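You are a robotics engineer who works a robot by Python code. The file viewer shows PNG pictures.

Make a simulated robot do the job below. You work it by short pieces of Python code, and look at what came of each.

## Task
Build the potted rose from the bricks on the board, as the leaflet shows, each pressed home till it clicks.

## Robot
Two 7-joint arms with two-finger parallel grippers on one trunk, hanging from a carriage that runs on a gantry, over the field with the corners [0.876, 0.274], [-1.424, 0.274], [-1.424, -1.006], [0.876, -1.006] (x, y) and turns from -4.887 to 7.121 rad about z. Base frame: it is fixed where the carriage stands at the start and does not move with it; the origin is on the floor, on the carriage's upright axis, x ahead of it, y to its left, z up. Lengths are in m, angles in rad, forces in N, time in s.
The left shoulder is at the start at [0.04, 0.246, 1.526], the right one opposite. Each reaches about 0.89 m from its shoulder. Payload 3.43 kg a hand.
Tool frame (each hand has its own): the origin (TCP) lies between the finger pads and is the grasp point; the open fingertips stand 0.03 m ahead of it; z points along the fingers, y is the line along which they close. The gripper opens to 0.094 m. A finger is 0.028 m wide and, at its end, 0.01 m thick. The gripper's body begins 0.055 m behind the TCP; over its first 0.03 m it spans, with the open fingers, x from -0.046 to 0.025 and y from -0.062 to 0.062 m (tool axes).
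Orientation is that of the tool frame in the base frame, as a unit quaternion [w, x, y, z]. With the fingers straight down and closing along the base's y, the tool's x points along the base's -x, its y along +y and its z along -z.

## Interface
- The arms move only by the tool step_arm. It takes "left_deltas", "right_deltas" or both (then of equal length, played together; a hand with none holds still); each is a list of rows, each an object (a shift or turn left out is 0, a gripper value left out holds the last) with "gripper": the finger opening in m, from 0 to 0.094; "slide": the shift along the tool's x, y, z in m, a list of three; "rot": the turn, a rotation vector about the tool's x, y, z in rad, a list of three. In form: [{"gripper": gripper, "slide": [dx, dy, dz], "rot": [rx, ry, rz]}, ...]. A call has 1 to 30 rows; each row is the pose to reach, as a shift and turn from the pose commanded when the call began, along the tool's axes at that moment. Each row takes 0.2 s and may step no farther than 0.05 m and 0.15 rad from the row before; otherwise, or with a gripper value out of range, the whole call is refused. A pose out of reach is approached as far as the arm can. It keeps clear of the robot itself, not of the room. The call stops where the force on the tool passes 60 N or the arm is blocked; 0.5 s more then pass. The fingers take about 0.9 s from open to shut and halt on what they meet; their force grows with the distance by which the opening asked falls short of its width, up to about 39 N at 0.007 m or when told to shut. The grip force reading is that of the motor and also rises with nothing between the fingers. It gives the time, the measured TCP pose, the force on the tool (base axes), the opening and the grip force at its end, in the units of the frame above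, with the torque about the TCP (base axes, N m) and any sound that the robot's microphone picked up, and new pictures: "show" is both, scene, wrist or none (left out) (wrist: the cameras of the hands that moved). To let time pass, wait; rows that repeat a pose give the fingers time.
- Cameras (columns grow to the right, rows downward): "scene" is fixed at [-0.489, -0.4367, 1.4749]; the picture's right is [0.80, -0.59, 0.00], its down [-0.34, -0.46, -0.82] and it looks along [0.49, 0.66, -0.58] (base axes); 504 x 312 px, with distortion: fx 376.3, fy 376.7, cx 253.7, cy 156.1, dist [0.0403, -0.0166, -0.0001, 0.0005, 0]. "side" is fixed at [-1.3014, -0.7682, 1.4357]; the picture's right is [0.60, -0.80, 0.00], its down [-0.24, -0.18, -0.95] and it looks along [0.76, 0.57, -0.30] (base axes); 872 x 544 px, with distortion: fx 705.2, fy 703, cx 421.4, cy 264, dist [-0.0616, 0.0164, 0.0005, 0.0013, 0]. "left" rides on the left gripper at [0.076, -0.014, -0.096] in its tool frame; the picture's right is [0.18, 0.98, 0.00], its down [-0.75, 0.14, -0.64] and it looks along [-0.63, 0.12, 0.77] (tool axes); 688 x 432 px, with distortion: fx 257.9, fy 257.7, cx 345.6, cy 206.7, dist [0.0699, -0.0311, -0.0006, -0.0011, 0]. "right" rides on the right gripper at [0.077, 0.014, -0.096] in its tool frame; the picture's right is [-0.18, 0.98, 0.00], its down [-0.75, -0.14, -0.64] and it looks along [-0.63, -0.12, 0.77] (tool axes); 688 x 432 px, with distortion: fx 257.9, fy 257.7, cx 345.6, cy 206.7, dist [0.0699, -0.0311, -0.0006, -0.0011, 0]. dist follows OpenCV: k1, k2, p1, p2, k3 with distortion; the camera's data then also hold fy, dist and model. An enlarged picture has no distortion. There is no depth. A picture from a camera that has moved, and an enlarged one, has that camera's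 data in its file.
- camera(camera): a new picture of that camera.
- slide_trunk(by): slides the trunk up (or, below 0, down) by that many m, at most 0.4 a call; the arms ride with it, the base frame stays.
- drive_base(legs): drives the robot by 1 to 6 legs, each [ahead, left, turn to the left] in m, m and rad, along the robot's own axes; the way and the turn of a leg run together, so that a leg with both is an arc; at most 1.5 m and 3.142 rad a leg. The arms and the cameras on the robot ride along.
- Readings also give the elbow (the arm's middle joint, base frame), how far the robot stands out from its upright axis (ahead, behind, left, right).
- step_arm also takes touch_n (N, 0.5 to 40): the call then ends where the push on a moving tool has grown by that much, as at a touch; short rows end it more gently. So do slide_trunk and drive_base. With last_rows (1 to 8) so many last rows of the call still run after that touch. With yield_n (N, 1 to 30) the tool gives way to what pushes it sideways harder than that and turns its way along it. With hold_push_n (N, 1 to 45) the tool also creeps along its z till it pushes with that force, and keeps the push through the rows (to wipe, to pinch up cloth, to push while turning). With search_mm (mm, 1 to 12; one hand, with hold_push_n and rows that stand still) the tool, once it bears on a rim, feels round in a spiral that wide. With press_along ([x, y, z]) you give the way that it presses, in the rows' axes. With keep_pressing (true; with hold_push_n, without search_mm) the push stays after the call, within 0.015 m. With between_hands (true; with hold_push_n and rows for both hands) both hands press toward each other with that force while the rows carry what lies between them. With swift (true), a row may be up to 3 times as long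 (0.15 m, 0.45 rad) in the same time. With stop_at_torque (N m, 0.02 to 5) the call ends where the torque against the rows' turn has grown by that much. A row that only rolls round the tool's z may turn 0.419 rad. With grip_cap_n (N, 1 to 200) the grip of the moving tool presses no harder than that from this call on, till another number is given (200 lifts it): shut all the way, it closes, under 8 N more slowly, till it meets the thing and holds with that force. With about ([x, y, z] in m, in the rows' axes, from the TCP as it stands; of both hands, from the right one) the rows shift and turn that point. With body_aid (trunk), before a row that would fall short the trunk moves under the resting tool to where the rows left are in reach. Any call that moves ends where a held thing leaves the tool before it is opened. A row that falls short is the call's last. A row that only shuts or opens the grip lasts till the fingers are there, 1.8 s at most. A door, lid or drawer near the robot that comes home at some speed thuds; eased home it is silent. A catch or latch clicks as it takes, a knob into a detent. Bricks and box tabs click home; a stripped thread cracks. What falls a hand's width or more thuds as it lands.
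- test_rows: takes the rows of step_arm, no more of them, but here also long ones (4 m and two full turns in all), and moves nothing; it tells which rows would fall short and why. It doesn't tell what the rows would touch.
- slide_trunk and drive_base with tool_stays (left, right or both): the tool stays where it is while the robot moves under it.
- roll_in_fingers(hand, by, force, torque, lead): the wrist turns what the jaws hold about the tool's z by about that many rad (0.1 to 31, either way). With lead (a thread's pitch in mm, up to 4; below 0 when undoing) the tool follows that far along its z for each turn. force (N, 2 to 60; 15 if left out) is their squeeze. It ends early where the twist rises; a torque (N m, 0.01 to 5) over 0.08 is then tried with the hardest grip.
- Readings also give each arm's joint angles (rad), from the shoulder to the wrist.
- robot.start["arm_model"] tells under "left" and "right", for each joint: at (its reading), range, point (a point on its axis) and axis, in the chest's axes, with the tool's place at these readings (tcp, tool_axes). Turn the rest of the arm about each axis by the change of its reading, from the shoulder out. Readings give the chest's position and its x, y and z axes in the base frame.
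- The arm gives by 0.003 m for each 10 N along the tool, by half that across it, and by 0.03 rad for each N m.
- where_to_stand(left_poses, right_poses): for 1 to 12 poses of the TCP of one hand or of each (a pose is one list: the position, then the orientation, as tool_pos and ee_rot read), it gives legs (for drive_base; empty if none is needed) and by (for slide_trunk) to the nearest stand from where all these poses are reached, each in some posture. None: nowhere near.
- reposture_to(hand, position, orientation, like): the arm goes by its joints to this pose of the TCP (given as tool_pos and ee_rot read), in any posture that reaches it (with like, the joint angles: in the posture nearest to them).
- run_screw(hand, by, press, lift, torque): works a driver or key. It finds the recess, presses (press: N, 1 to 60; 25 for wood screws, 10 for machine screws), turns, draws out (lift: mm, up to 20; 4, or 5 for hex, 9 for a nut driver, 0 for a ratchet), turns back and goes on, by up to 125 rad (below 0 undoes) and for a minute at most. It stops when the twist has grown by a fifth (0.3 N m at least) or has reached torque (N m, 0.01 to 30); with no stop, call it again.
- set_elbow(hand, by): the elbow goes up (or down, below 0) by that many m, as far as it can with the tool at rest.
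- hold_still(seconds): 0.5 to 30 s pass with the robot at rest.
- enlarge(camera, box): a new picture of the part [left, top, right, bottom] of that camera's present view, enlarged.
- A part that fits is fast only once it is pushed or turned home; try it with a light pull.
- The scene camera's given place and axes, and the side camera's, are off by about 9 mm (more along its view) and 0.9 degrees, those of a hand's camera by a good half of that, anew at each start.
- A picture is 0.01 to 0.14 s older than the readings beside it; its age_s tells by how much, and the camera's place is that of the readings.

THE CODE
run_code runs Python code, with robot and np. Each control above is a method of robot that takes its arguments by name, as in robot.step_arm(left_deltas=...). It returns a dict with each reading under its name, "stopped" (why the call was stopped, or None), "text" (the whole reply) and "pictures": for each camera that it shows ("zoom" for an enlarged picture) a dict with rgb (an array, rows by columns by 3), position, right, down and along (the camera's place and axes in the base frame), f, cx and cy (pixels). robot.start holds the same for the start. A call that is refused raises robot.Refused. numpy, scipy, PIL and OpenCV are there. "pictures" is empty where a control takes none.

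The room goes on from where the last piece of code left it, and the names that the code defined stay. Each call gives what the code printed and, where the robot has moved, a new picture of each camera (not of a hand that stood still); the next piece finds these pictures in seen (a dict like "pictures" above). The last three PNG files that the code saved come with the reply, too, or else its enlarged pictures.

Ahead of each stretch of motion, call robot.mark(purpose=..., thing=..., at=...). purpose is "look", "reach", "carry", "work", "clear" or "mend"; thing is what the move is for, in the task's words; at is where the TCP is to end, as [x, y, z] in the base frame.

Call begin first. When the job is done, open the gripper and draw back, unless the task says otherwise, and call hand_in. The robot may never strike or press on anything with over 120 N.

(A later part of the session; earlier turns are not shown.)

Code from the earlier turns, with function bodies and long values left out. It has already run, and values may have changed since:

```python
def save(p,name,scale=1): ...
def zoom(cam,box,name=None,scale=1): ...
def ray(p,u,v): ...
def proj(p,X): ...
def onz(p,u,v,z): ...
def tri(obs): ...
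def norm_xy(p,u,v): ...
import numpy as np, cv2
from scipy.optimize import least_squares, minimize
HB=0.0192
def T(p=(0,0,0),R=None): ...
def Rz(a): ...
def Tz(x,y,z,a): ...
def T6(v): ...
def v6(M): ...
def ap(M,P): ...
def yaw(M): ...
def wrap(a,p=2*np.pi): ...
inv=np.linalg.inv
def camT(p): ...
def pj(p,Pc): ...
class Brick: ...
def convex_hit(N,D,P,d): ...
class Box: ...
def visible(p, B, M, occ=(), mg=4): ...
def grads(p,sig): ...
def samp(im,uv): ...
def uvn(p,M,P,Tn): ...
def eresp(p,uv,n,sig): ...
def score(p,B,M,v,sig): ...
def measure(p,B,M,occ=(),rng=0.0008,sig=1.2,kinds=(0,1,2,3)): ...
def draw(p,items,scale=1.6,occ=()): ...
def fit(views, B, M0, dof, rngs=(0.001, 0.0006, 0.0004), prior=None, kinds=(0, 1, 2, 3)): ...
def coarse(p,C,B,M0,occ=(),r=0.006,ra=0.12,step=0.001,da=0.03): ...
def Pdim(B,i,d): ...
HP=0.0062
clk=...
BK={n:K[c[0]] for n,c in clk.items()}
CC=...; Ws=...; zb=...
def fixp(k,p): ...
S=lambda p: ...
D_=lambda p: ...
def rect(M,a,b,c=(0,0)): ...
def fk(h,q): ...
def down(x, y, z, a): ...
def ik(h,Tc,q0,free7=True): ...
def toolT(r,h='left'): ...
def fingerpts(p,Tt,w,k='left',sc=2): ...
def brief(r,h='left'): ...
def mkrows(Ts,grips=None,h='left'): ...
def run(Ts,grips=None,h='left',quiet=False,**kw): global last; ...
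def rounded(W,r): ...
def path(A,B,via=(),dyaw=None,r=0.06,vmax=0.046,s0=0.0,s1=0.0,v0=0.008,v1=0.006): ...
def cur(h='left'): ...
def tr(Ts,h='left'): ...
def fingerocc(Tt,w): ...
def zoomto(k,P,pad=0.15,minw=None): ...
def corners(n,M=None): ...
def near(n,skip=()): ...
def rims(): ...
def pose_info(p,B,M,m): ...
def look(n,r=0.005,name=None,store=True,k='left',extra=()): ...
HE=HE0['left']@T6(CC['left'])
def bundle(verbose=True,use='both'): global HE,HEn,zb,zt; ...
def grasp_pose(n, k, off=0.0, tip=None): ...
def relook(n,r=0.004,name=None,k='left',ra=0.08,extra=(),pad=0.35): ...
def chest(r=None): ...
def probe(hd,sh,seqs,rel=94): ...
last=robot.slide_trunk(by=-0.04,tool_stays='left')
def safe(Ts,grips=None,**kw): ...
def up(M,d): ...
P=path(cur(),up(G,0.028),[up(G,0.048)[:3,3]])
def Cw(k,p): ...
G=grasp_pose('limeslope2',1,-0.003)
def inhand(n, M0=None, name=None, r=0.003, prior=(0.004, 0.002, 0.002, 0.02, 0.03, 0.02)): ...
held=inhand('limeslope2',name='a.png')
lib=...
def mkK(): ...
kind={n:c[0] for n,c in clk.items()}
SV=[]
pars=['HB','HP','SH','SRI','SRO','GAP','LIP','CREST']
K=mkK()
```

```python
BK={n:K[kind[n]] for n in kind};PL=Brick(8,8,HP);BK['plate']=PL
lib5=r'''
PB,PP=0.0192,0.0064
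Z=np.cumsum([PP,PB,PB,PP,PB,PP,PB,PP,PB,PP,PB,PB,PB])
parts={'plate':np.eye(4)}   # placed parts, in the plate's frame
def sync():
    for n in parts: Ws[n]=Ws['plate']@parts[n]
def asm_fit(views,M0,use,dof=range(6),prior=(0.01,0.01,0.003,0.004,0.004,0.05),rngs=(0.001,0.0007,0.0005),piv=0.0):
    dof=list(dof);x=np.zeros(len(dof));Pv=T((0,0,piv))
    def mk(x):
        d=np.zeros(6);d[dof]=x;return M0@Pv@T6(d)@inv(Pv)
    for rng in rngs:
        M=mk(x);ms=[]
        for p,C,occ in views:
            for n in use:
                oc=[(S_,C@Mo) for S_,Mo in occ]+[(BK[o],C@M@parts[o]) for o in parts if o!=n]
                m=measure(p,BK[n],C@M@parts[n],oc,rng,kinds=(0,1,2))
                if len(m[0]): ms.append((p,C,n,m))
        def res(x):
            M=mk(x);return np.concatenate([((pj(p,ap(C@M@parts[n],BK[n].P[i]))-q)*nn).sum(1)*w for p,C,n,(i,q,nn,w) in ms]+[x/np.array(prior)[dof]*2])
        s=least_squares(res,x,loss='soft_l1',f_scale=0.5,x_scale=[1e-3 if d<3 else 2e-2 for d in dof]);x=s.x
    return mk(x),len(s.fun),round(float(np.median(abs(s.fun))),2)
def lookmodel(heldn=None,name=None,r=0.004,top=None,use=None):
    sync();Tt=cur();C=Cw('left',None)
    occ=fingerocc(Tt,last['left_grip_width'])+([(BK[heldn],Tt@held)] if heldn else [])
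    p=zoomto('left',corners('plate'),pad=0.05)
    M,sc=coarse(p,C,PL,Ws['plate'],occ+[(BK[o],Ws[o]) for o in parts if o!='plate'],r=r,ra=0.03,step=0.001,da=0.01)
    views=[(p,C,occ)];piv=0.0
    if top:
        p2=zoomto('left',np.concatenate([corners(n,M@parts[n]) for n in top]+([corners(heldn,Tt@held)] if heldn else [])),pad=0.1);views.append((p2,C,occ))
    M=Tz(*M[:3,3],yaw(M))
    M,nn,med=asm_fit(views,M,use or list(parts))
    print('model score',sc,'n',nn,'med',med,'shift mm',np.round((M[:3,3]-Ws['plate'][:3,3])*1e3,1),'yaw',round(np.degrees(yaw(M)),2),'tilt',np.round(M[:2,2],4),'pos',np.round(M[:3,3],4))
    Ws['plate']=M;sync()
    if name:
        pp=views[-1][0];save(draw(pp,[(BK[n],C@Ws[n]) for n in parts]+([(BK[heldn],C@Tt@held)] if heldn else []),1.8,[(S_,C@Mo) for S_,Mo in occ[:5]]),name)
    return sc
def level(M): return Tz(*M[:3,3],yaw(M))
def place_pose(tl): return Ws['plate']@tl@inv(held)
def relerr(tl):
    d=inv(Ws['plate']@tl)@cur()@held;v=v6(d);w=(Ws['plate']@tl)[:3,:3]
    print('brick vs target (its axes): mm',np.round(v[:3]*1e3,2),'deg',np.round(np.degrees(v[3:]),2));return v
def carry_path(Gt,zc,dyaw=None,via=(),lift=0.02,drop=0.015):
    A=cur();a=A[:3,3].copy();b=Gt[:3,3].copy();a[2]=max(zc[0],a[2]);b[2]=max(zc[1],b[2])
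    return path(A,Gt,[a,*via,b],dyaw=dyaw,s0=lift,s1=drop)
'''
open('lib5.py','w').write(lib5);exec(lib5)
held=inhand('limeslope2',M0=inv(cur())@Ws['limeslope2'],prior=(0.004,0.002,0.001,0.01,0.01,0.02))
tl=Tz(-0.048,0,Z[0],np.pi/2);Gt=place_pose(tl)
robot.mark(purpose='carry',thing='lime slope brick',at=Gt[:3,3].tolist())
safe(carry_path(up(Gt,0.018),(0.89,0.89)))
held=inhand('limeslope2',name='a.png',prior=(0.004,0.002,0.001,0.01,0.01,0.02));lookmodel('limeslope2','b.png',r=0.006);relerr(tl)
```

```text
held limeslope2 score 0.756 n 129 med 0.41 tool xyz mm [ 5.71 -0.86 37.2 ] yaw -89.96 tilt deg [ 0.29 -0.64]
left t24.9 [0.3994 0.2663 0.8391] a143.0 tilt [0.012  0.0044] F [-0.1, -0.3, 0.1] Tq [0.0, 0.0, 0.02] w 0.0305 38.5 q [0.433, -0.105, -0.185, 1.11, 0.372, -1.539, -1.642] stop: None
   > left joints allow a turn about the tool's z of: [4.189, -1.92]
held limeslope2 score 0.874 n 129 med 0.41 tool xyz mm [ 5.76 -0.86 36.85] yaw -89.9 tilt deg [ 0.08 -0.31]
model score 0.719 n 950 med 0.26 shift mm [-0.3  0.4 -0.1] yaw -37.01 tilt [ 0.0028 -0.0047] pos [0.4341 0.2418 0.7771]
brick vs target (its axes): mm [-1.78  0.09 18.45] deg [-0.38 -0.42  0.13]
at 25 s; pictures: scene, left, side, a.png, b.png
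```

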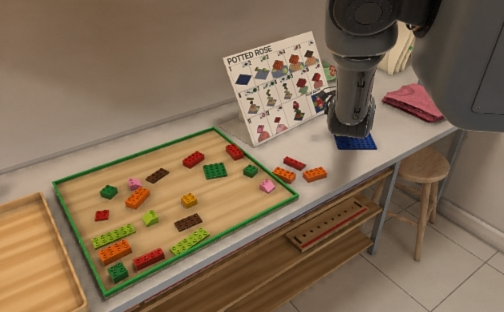

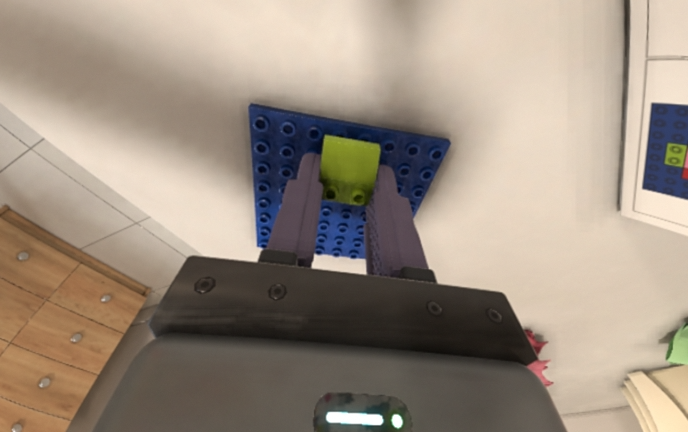

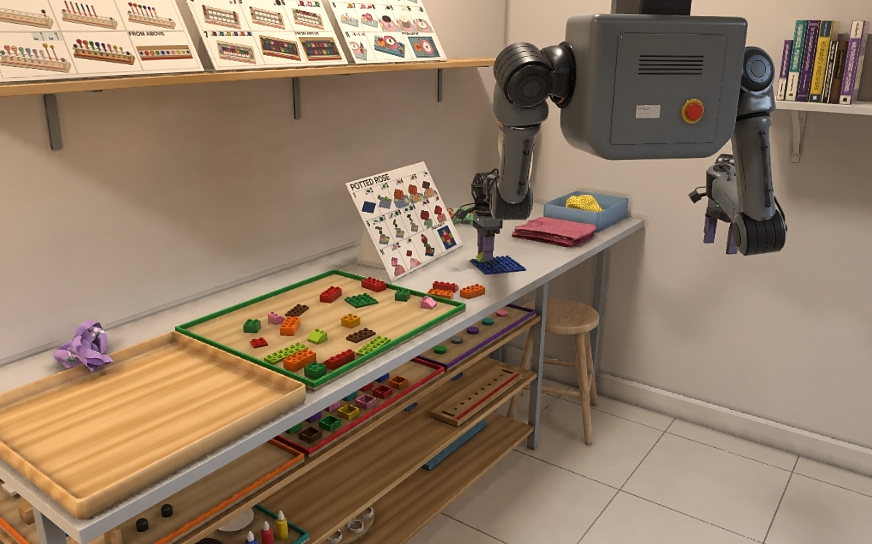

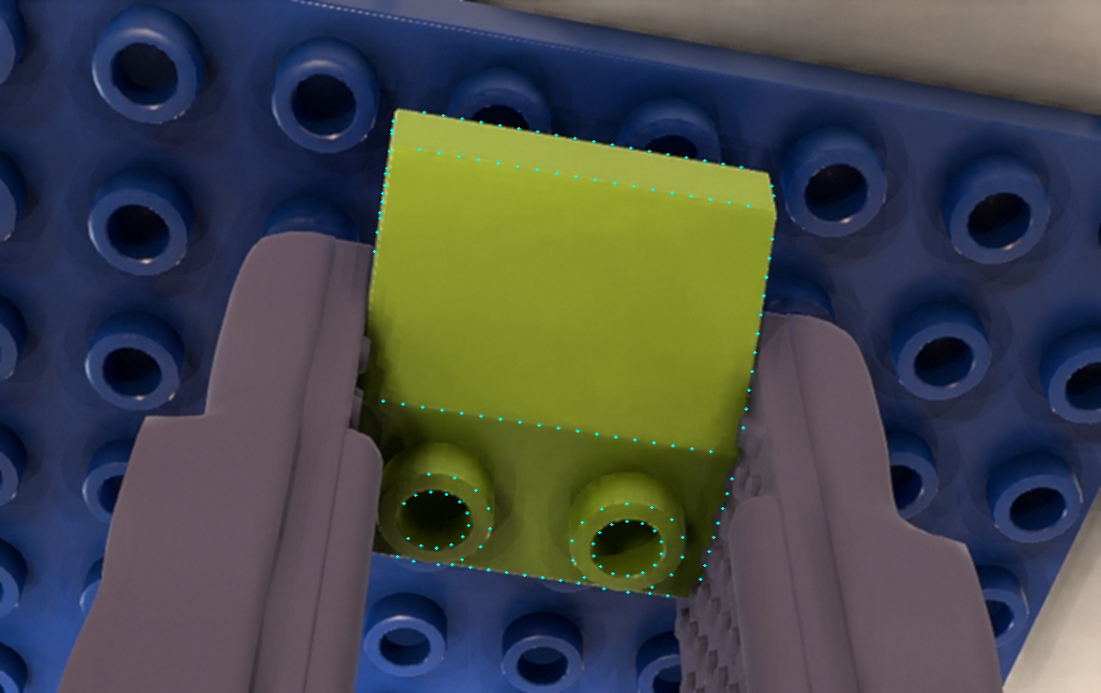

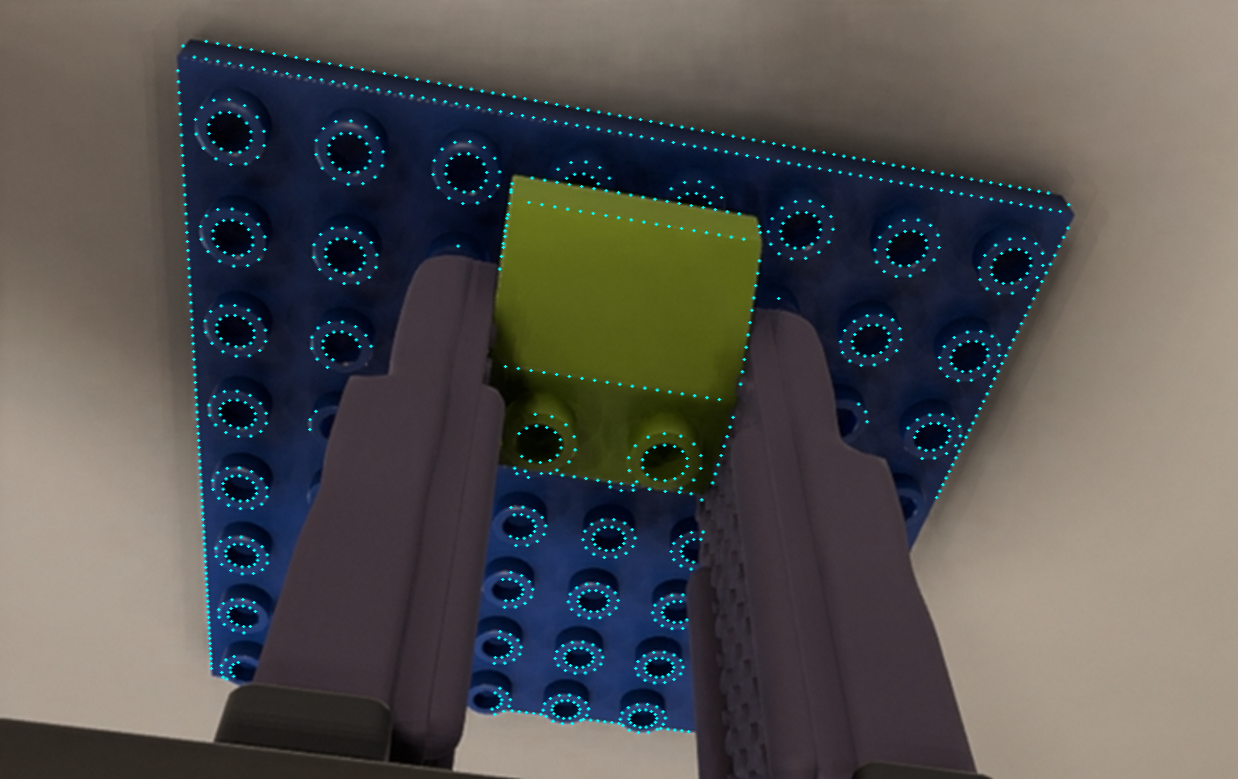

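```python
Gt=place_pose(tl)
safe(path(cur(),up(Gt,0.007),v0=0.006,v1=0.004))
lookmodel('limeslope2',r=0.002);relerr(tl)
```

```text
left t25.7 [0.4006 0.2687 0.8275] a143.2 tilt [ 0.0063 -0.0063] F [0.0, -0.6, -0.1] Tq [-0.02, 0.0, 0.03] w 0.0305 39.4 q [0.45, -0.115, -0.164, 1.049, 0.356, -1.506, -1.639] stop: None
   > left joints allow a turn about the tool's z of: [4.189, -1.745]
model score 0.788 n 964 med 0.25 shift mm [-0.2 -0.2 -0.1] yaw -36.89 tilt [ 0.0021 -0.0007] pos [0.4339 0.2416 0.777 ]
brick vs target (its axes): mm [0.72 0.38 7.09] deg [-0.32  0.11  0.15]
at 26 s; pictures: scene, left, side, 193_zoom.png
```

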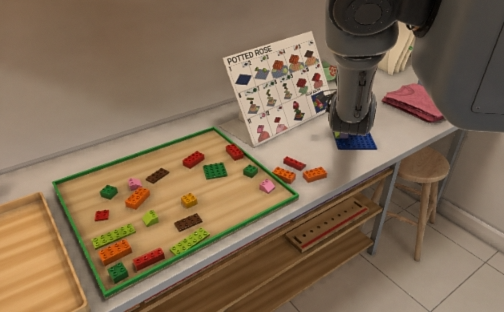

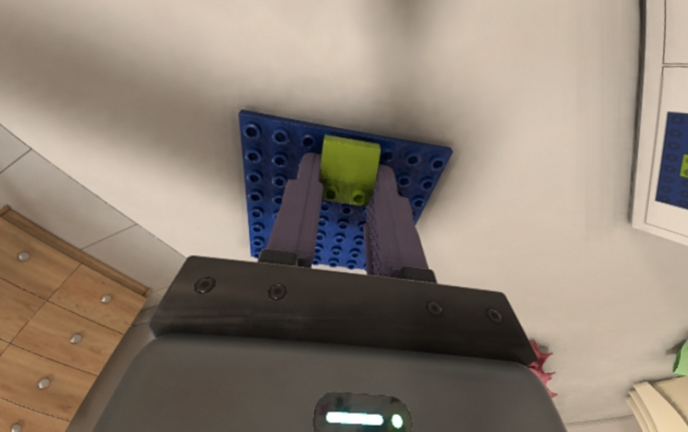

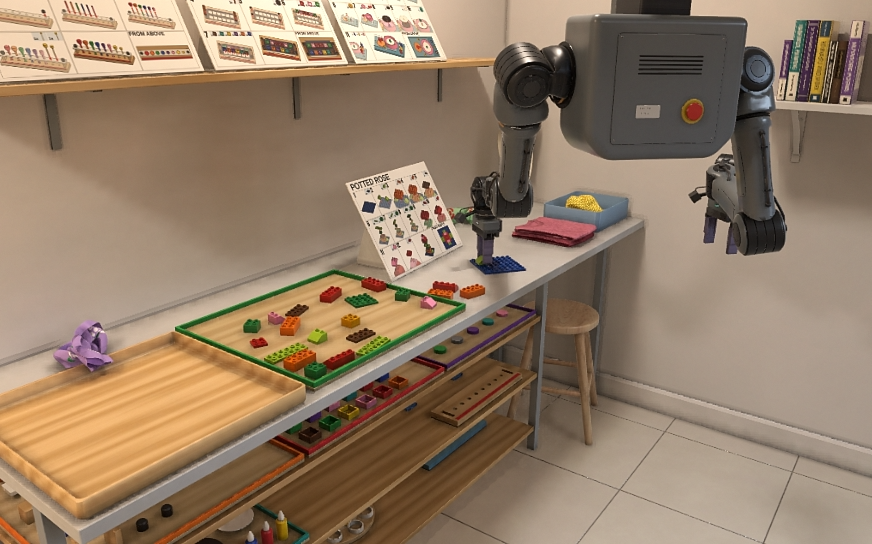

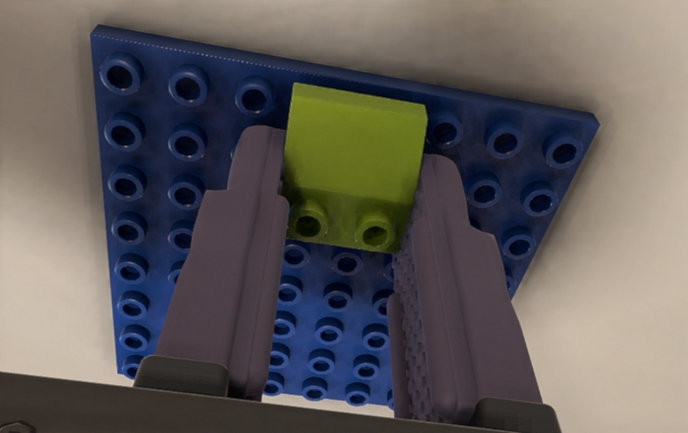

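```python
def press_rows(tl,depth,gain=0.6,step=0.002):
    A=cur();Gt=place_pose(tl);n=Ws['plate'][:3,2]
    hgt=(A[:3,3]-Gt[:3,3])@n;B=T(n*hgt)@Gt;d=v6(inv(A)@B);d[3:]*=0.6;B=A@T6(d*np.r_[[gain]*3,1,1,1])
    N=int(np.ceil((hgt+depth)/step));return [T(-n*(hgt+depth)*(i+1)/N)@B for i in range(N)]
robot.mark(purpose='work',thing='lime slope brick',at=place_pose(tl)[:3,3].tolist())
run(press_rows(tl,0.004),touch_n=8)
held=inhand('limeslope2',prior=(0.004,0.002,0.001,0.01,0.01,0.02));lookmodel('limeslope2','a.png',r=0.002);relerr(tl)
```

```text
left t27.2 [0.4025 0.267  0.8258] a142.7 tilt [0.0006 0.0019] F [0.2, -0.8, 0.7] Tq [-0.01, 0.0, -0.02] w 0.0305 39.3 q [0.457, -0.115, -0.173, 1.031, 0.353, -1.496, -1.637] stop: stopped in row 5 (left hand): the force on the tool changed by as much as was asked; the commanded pose now lies on the row's line, as far along as the tool got
   > left joints allow a turn about the tool's z of: [4.189, -1.92]
   > stopped in row 5 (left hand): the force on the tool changed by as much as was asked; the commanded pose now lies on the row's line, as far along as the tool got
held limeslope2 score 0.839 n 129 med 0.4 tool xyz mm [ 5.7  -0.88 36.69] yaw -89.97 tilt deg [0.1  0.24]
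model score 0.779 n 914 med 0.26 shift mm [1.7 0.1 0.8] yaw -36.93 tilt [ 0.0008 -0.0029] pos [0.4357 0.2417 0.7778]
brick vs target (its axes): mm [-0.45 -0.52  4.76] deg [-0.34  0.1  -0.38]
at 27 s; pictures: scene, side, a.png
```

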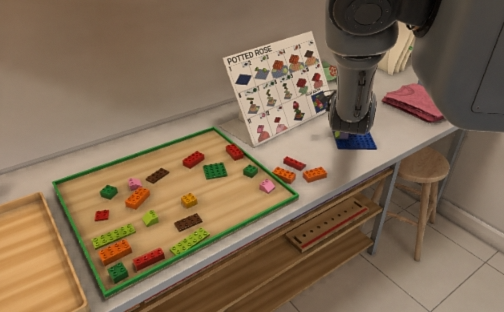

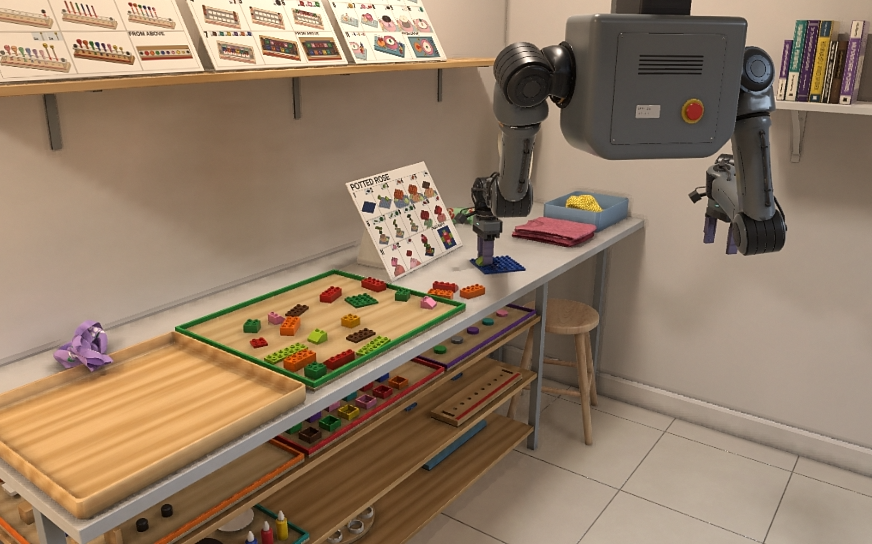

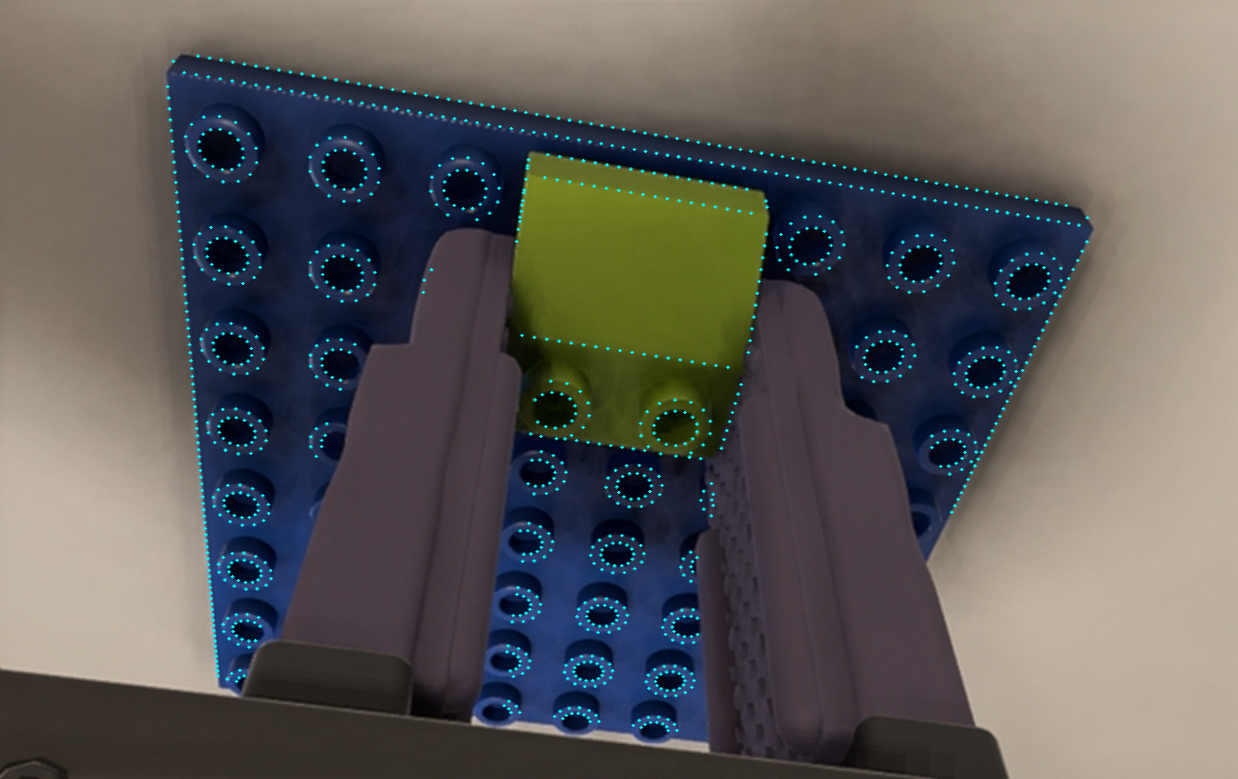

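```python
run([cur()]*3,hold_push_n=25,search_mm=2)
held=inhand('limeslope2',prior=(0.004,0.002,0.001,0.01,0.01,0.02));lookmodel('limeslope2','a.png',r=0.003);relerr(tl)
```

```text
left t44.3 [0.4041 0.2664 0.8264] a141.9 tilt [0.002  0.0057] F [0.6, 0.9, 8.7] Tq [0.03, 0.18, 0.0] w 0.0305 39.1 q [0.447, -0.106, -0.175, 1.045, 0.279, -1.497, -1.578] stop: None
   > left joints allow a turn about the tool's z of: [4.189, -1.92]
   > the left tool went since the first touch: [0.0014, -0.002, 0.0001]
held limeslope2 score 0.838 n 127 med 0.41 tool xyz mm [ 5.74 -0.86 36.66] yaw -90.01 tilt deg [0.02 0.1 ]
model score 0.789 n 939 med 0.26 shift mm [ 0.3 -0.5  0.5] yaw -36.41 tilt [ 0.0043 -0.0029] pos [0.436  0.2412 0.7783]
brick vs target (its axes): mm [ 0.84 -1.5   4.82] deg [-0.29 -0.32 -1.66]
at 44 s; pictures: scene, side, a.png
```

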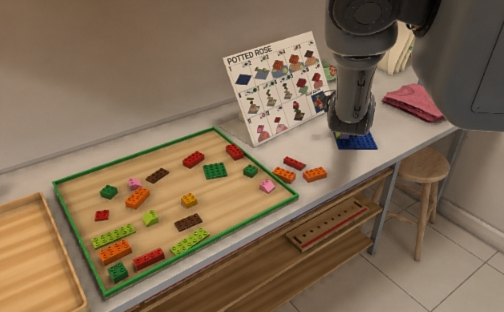

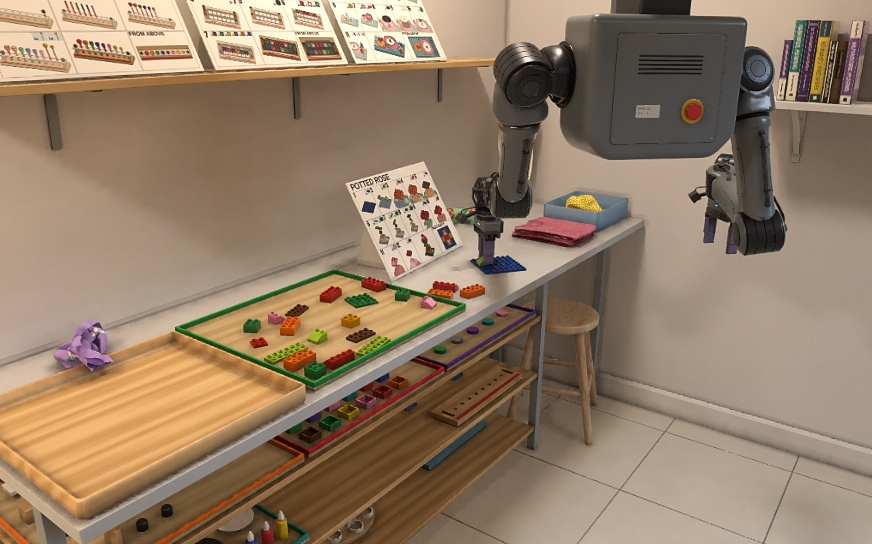

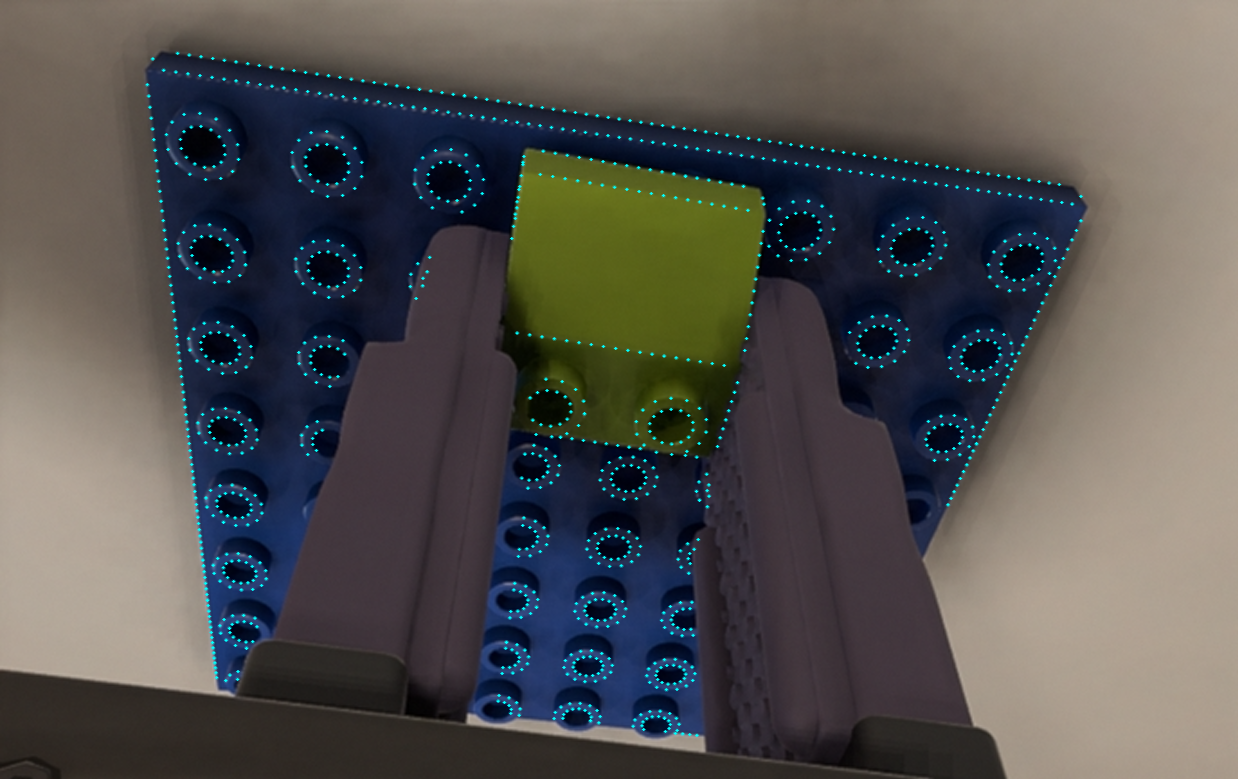

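```python
def sidecheck(heldn,tl,k='side',name='a.png'):
    sync();p=zoomto(k,np.r_[corners('plate'),corners(heldn,Ws['plate']@tl)],pad=0.0,minw=60);C=Cw(k,p)
    occ=fingerocc(cur(),last['left_grip_width']);Mh=cur()@held
    M,sc=coarse(p,C,PL,level(Ws['plate']),occ+[(BK[heldn],Mh)]+[(BK[o],Ws[o]) for o in parts if o!='plate'],r=0.005,ra=0.02,step=0.0005,da=0.01)
    M,nn,med=asm_fit([(p,C,occ+[(BK[heldn],Mh)])],M,list(parts),dof=[0,1,5])
    Mh=M@inv(level(Ws['plate']))@Mh
    Mh2,info=fit([(p,C,occ)],BK[heldn],Mh,range(6),rngs=(0.0015,0.001,0.0007),prior=(0.002,0.002,0.002,0.02,0.02,0.02))
    d=v6(inv(M@tl)@Mh2);print(k,'says mm',np.round(d[:3]*1e3,2),'deg',np.round(np.degrees(d[3:]),2),info['n'],info['med'])
    save(draw(p,[(BK[heldn],C@Mh2)],1.6,[(S_,C@Mo) for S_,Mo in occ]),name)
sidecheck('limeslope2',tl)
```

```text
side says mm [ 0.3  -1.52  4.34] deg [-0.49 -0.5  -1.67] 84 0.18
at 44 s; pictures: a.png
```

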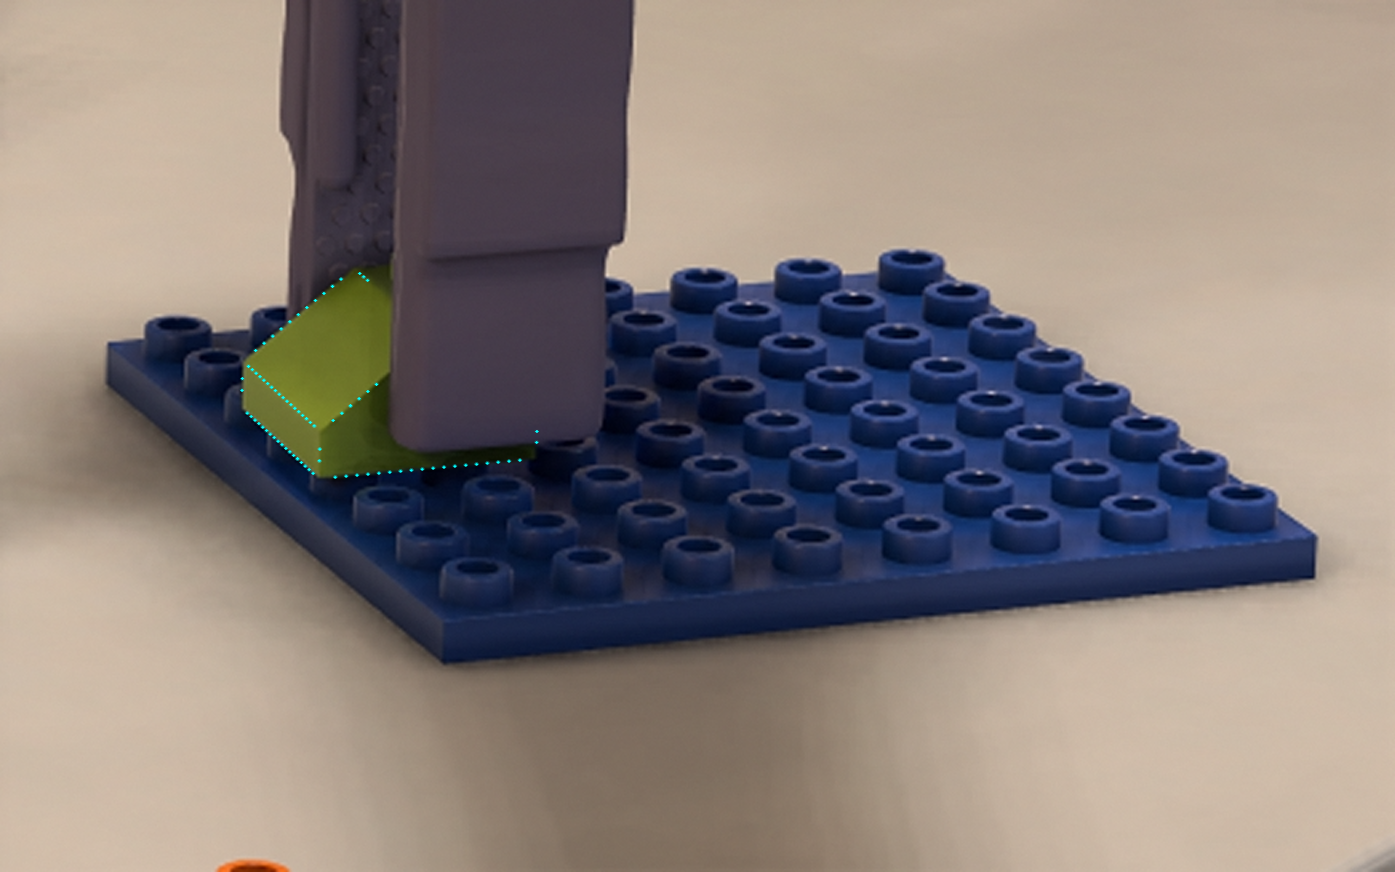

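```python
robot.mark(purpose='mend',thing='lime slope brick',at=place_pose(tl)[:3,3].tolist())
A=cur();Gt=up(place_pose(tl),0.0095)
run([up(A,0.004),Gt])
lookmodel('limeslope2',r=0.002);relerr(tl)
```

```text
left t45.2 [0.4003 0.264  0.827 ] a144.1 tilt [-0.0031 -0.0032] F [0.1, 0.0, -0.6] Tq [-0.03, -0.03, 0.01] w 0.0305 38.8 q [0.445, -0.106, -0.178, 1.054, 0.298, -1.511, -1.555] stop: None
   > left joints allow a turn about the tool's z of: [4.189, -1.92]
model score 0.807 n 924 med 0.26 shift mm [-1.1 -0.3 -0.3] yaw -36.59 tilt [ 0.002  -0.0024] pos [0.4349 0.2409 0.778 ]
brick vs target (its axes): mm [-3.16 -0.7   5.85] deg [-0.24  0.32  0.7 ]
at 45 s; pictures: scene, side, 205_zoom.png
```

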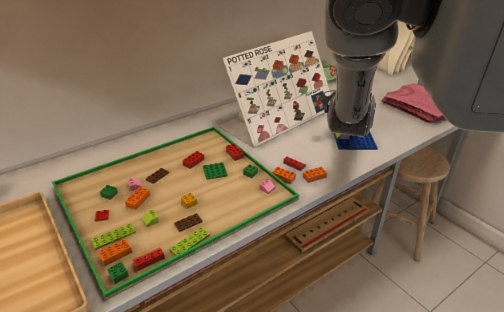

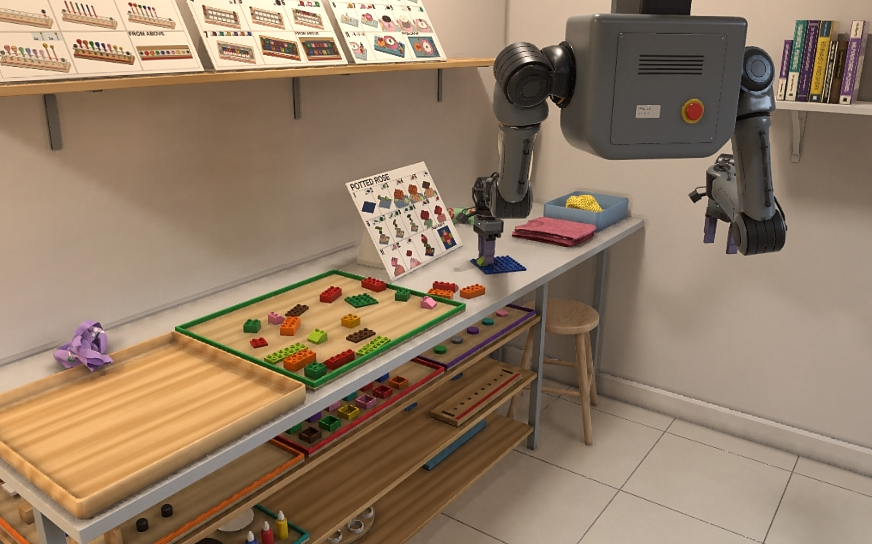

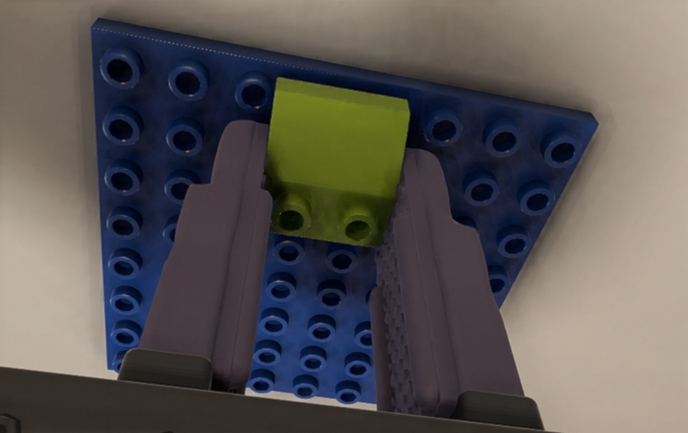

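```python
def nudge(tl,h,gain=0.9,rg=0.7,n=1):
    A=cur();B=T(Ws['plate'][:3,2]*h)@place_pose(tl)
    # correct about the brick's bottom centre
    d=v6(inv(A@held)@B@held);d[:2]*=gain;d[3:]*=rg
    return run([A@held@T6(d*(i+1)/n)@inv(held) for i in range(n)])
nudge(tl,0.006)
lookmodel('limeslope2',r=0.002);relerr(tl)
```

```text
left t45.8 [0.4011 0.2683 0.8268] a144.3 tilt [-0.0033  0.0095] F [1.1, 0.6, -0.3] Tq [0.02, -0.02, 0.01] w 0.0305 39.0 q [0.452, -0.103, -0.187, 1.044, 0.3, -1.501, -1.55] stop: None
   > left joints allow a turn about the tool's z of: [4.189, -2.094]
model score 0.741 n 911 med 0.25 shift mm [0. 1. 0.] yaw -36.44 tilt [-0.     -0.0024] pos [0.4349 0.2419 0.778 ]
brick vs target (its axes): mm [0.48 0.9  5.73] deg [ 0.29 -0.2   0.68]
at 46 s; pictures: scene, left, side, 208_zoom.png
```

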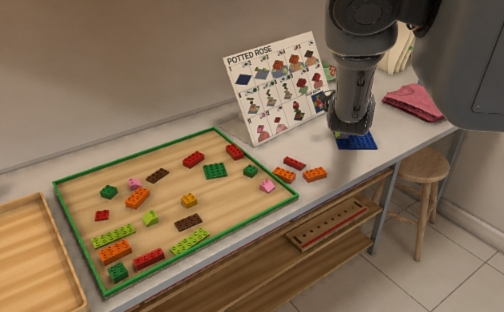

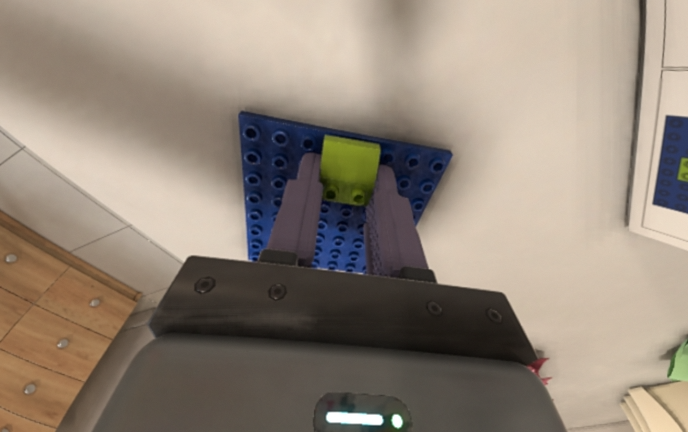

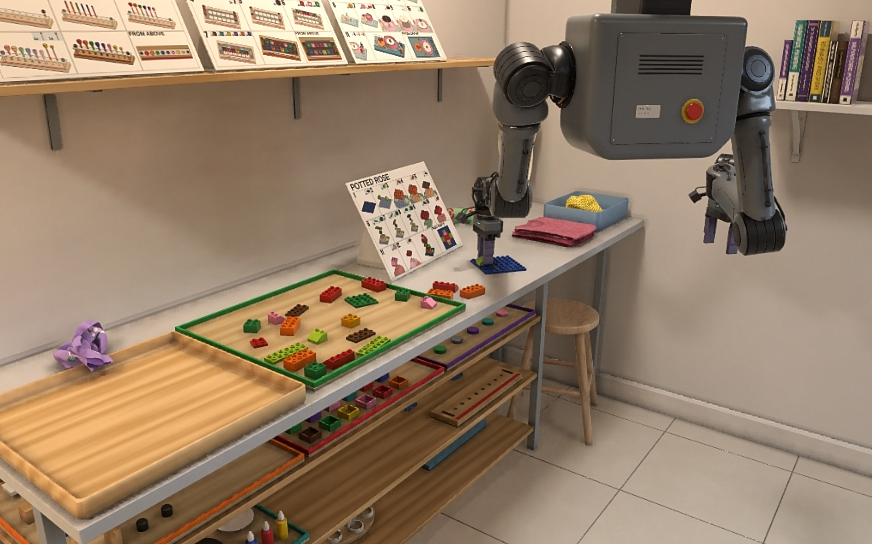

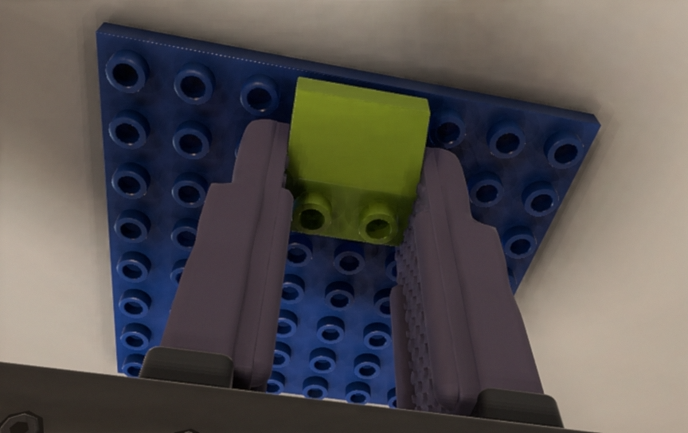

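```python
robot.mark(purpose='work',thing='lime slope brick',at=place_pose(tl)[:3,3].tolist())
run(press_rows(tl,0.009,gain=0.4,step=0.002),touch_n=28)
held=inhand('limeslope2',prior=(0.004,0.002,0.001,0.01,0.01,0.02));lookmodel('limeslope2','a.png',r=0.003);relerr(tl)
```

```text
left t47.6 [0.4028 0.2684 0.8216] a143.6 tilt [-0.0031 -0.0032] F [-4.7, -3.7, 21.9] Tq [-0.12, 0.15, 0.03] w 0.0305 39.3 q [0.463, -0.11, -0.166, 1.011, 0.281, -1.485, -1.553] stop: None
   > left joints allow a turn about the tool's z of: [4.189, -1.92]
   > heard: click
held limeslope2 score 0.827 n 125 med 0.35 tool xyz mm [ 5.73 -0.86 36.7 ] yaw -90.01 tilt deg [-0.03  0.05]
model score 0.811 n 830 med 0.25 shift mm [ 1.4  0.4 -0. ] yaw -36.51 tilt [ 0.0009 -0.0006] pos [0.4363 0.2423 0.7779]
brick vs target (its axes): mm [0.04 0.2  0.52] deg [-0.07  0.22  0.14]
at 48 s; pictures: scene, left, side, a.png
```

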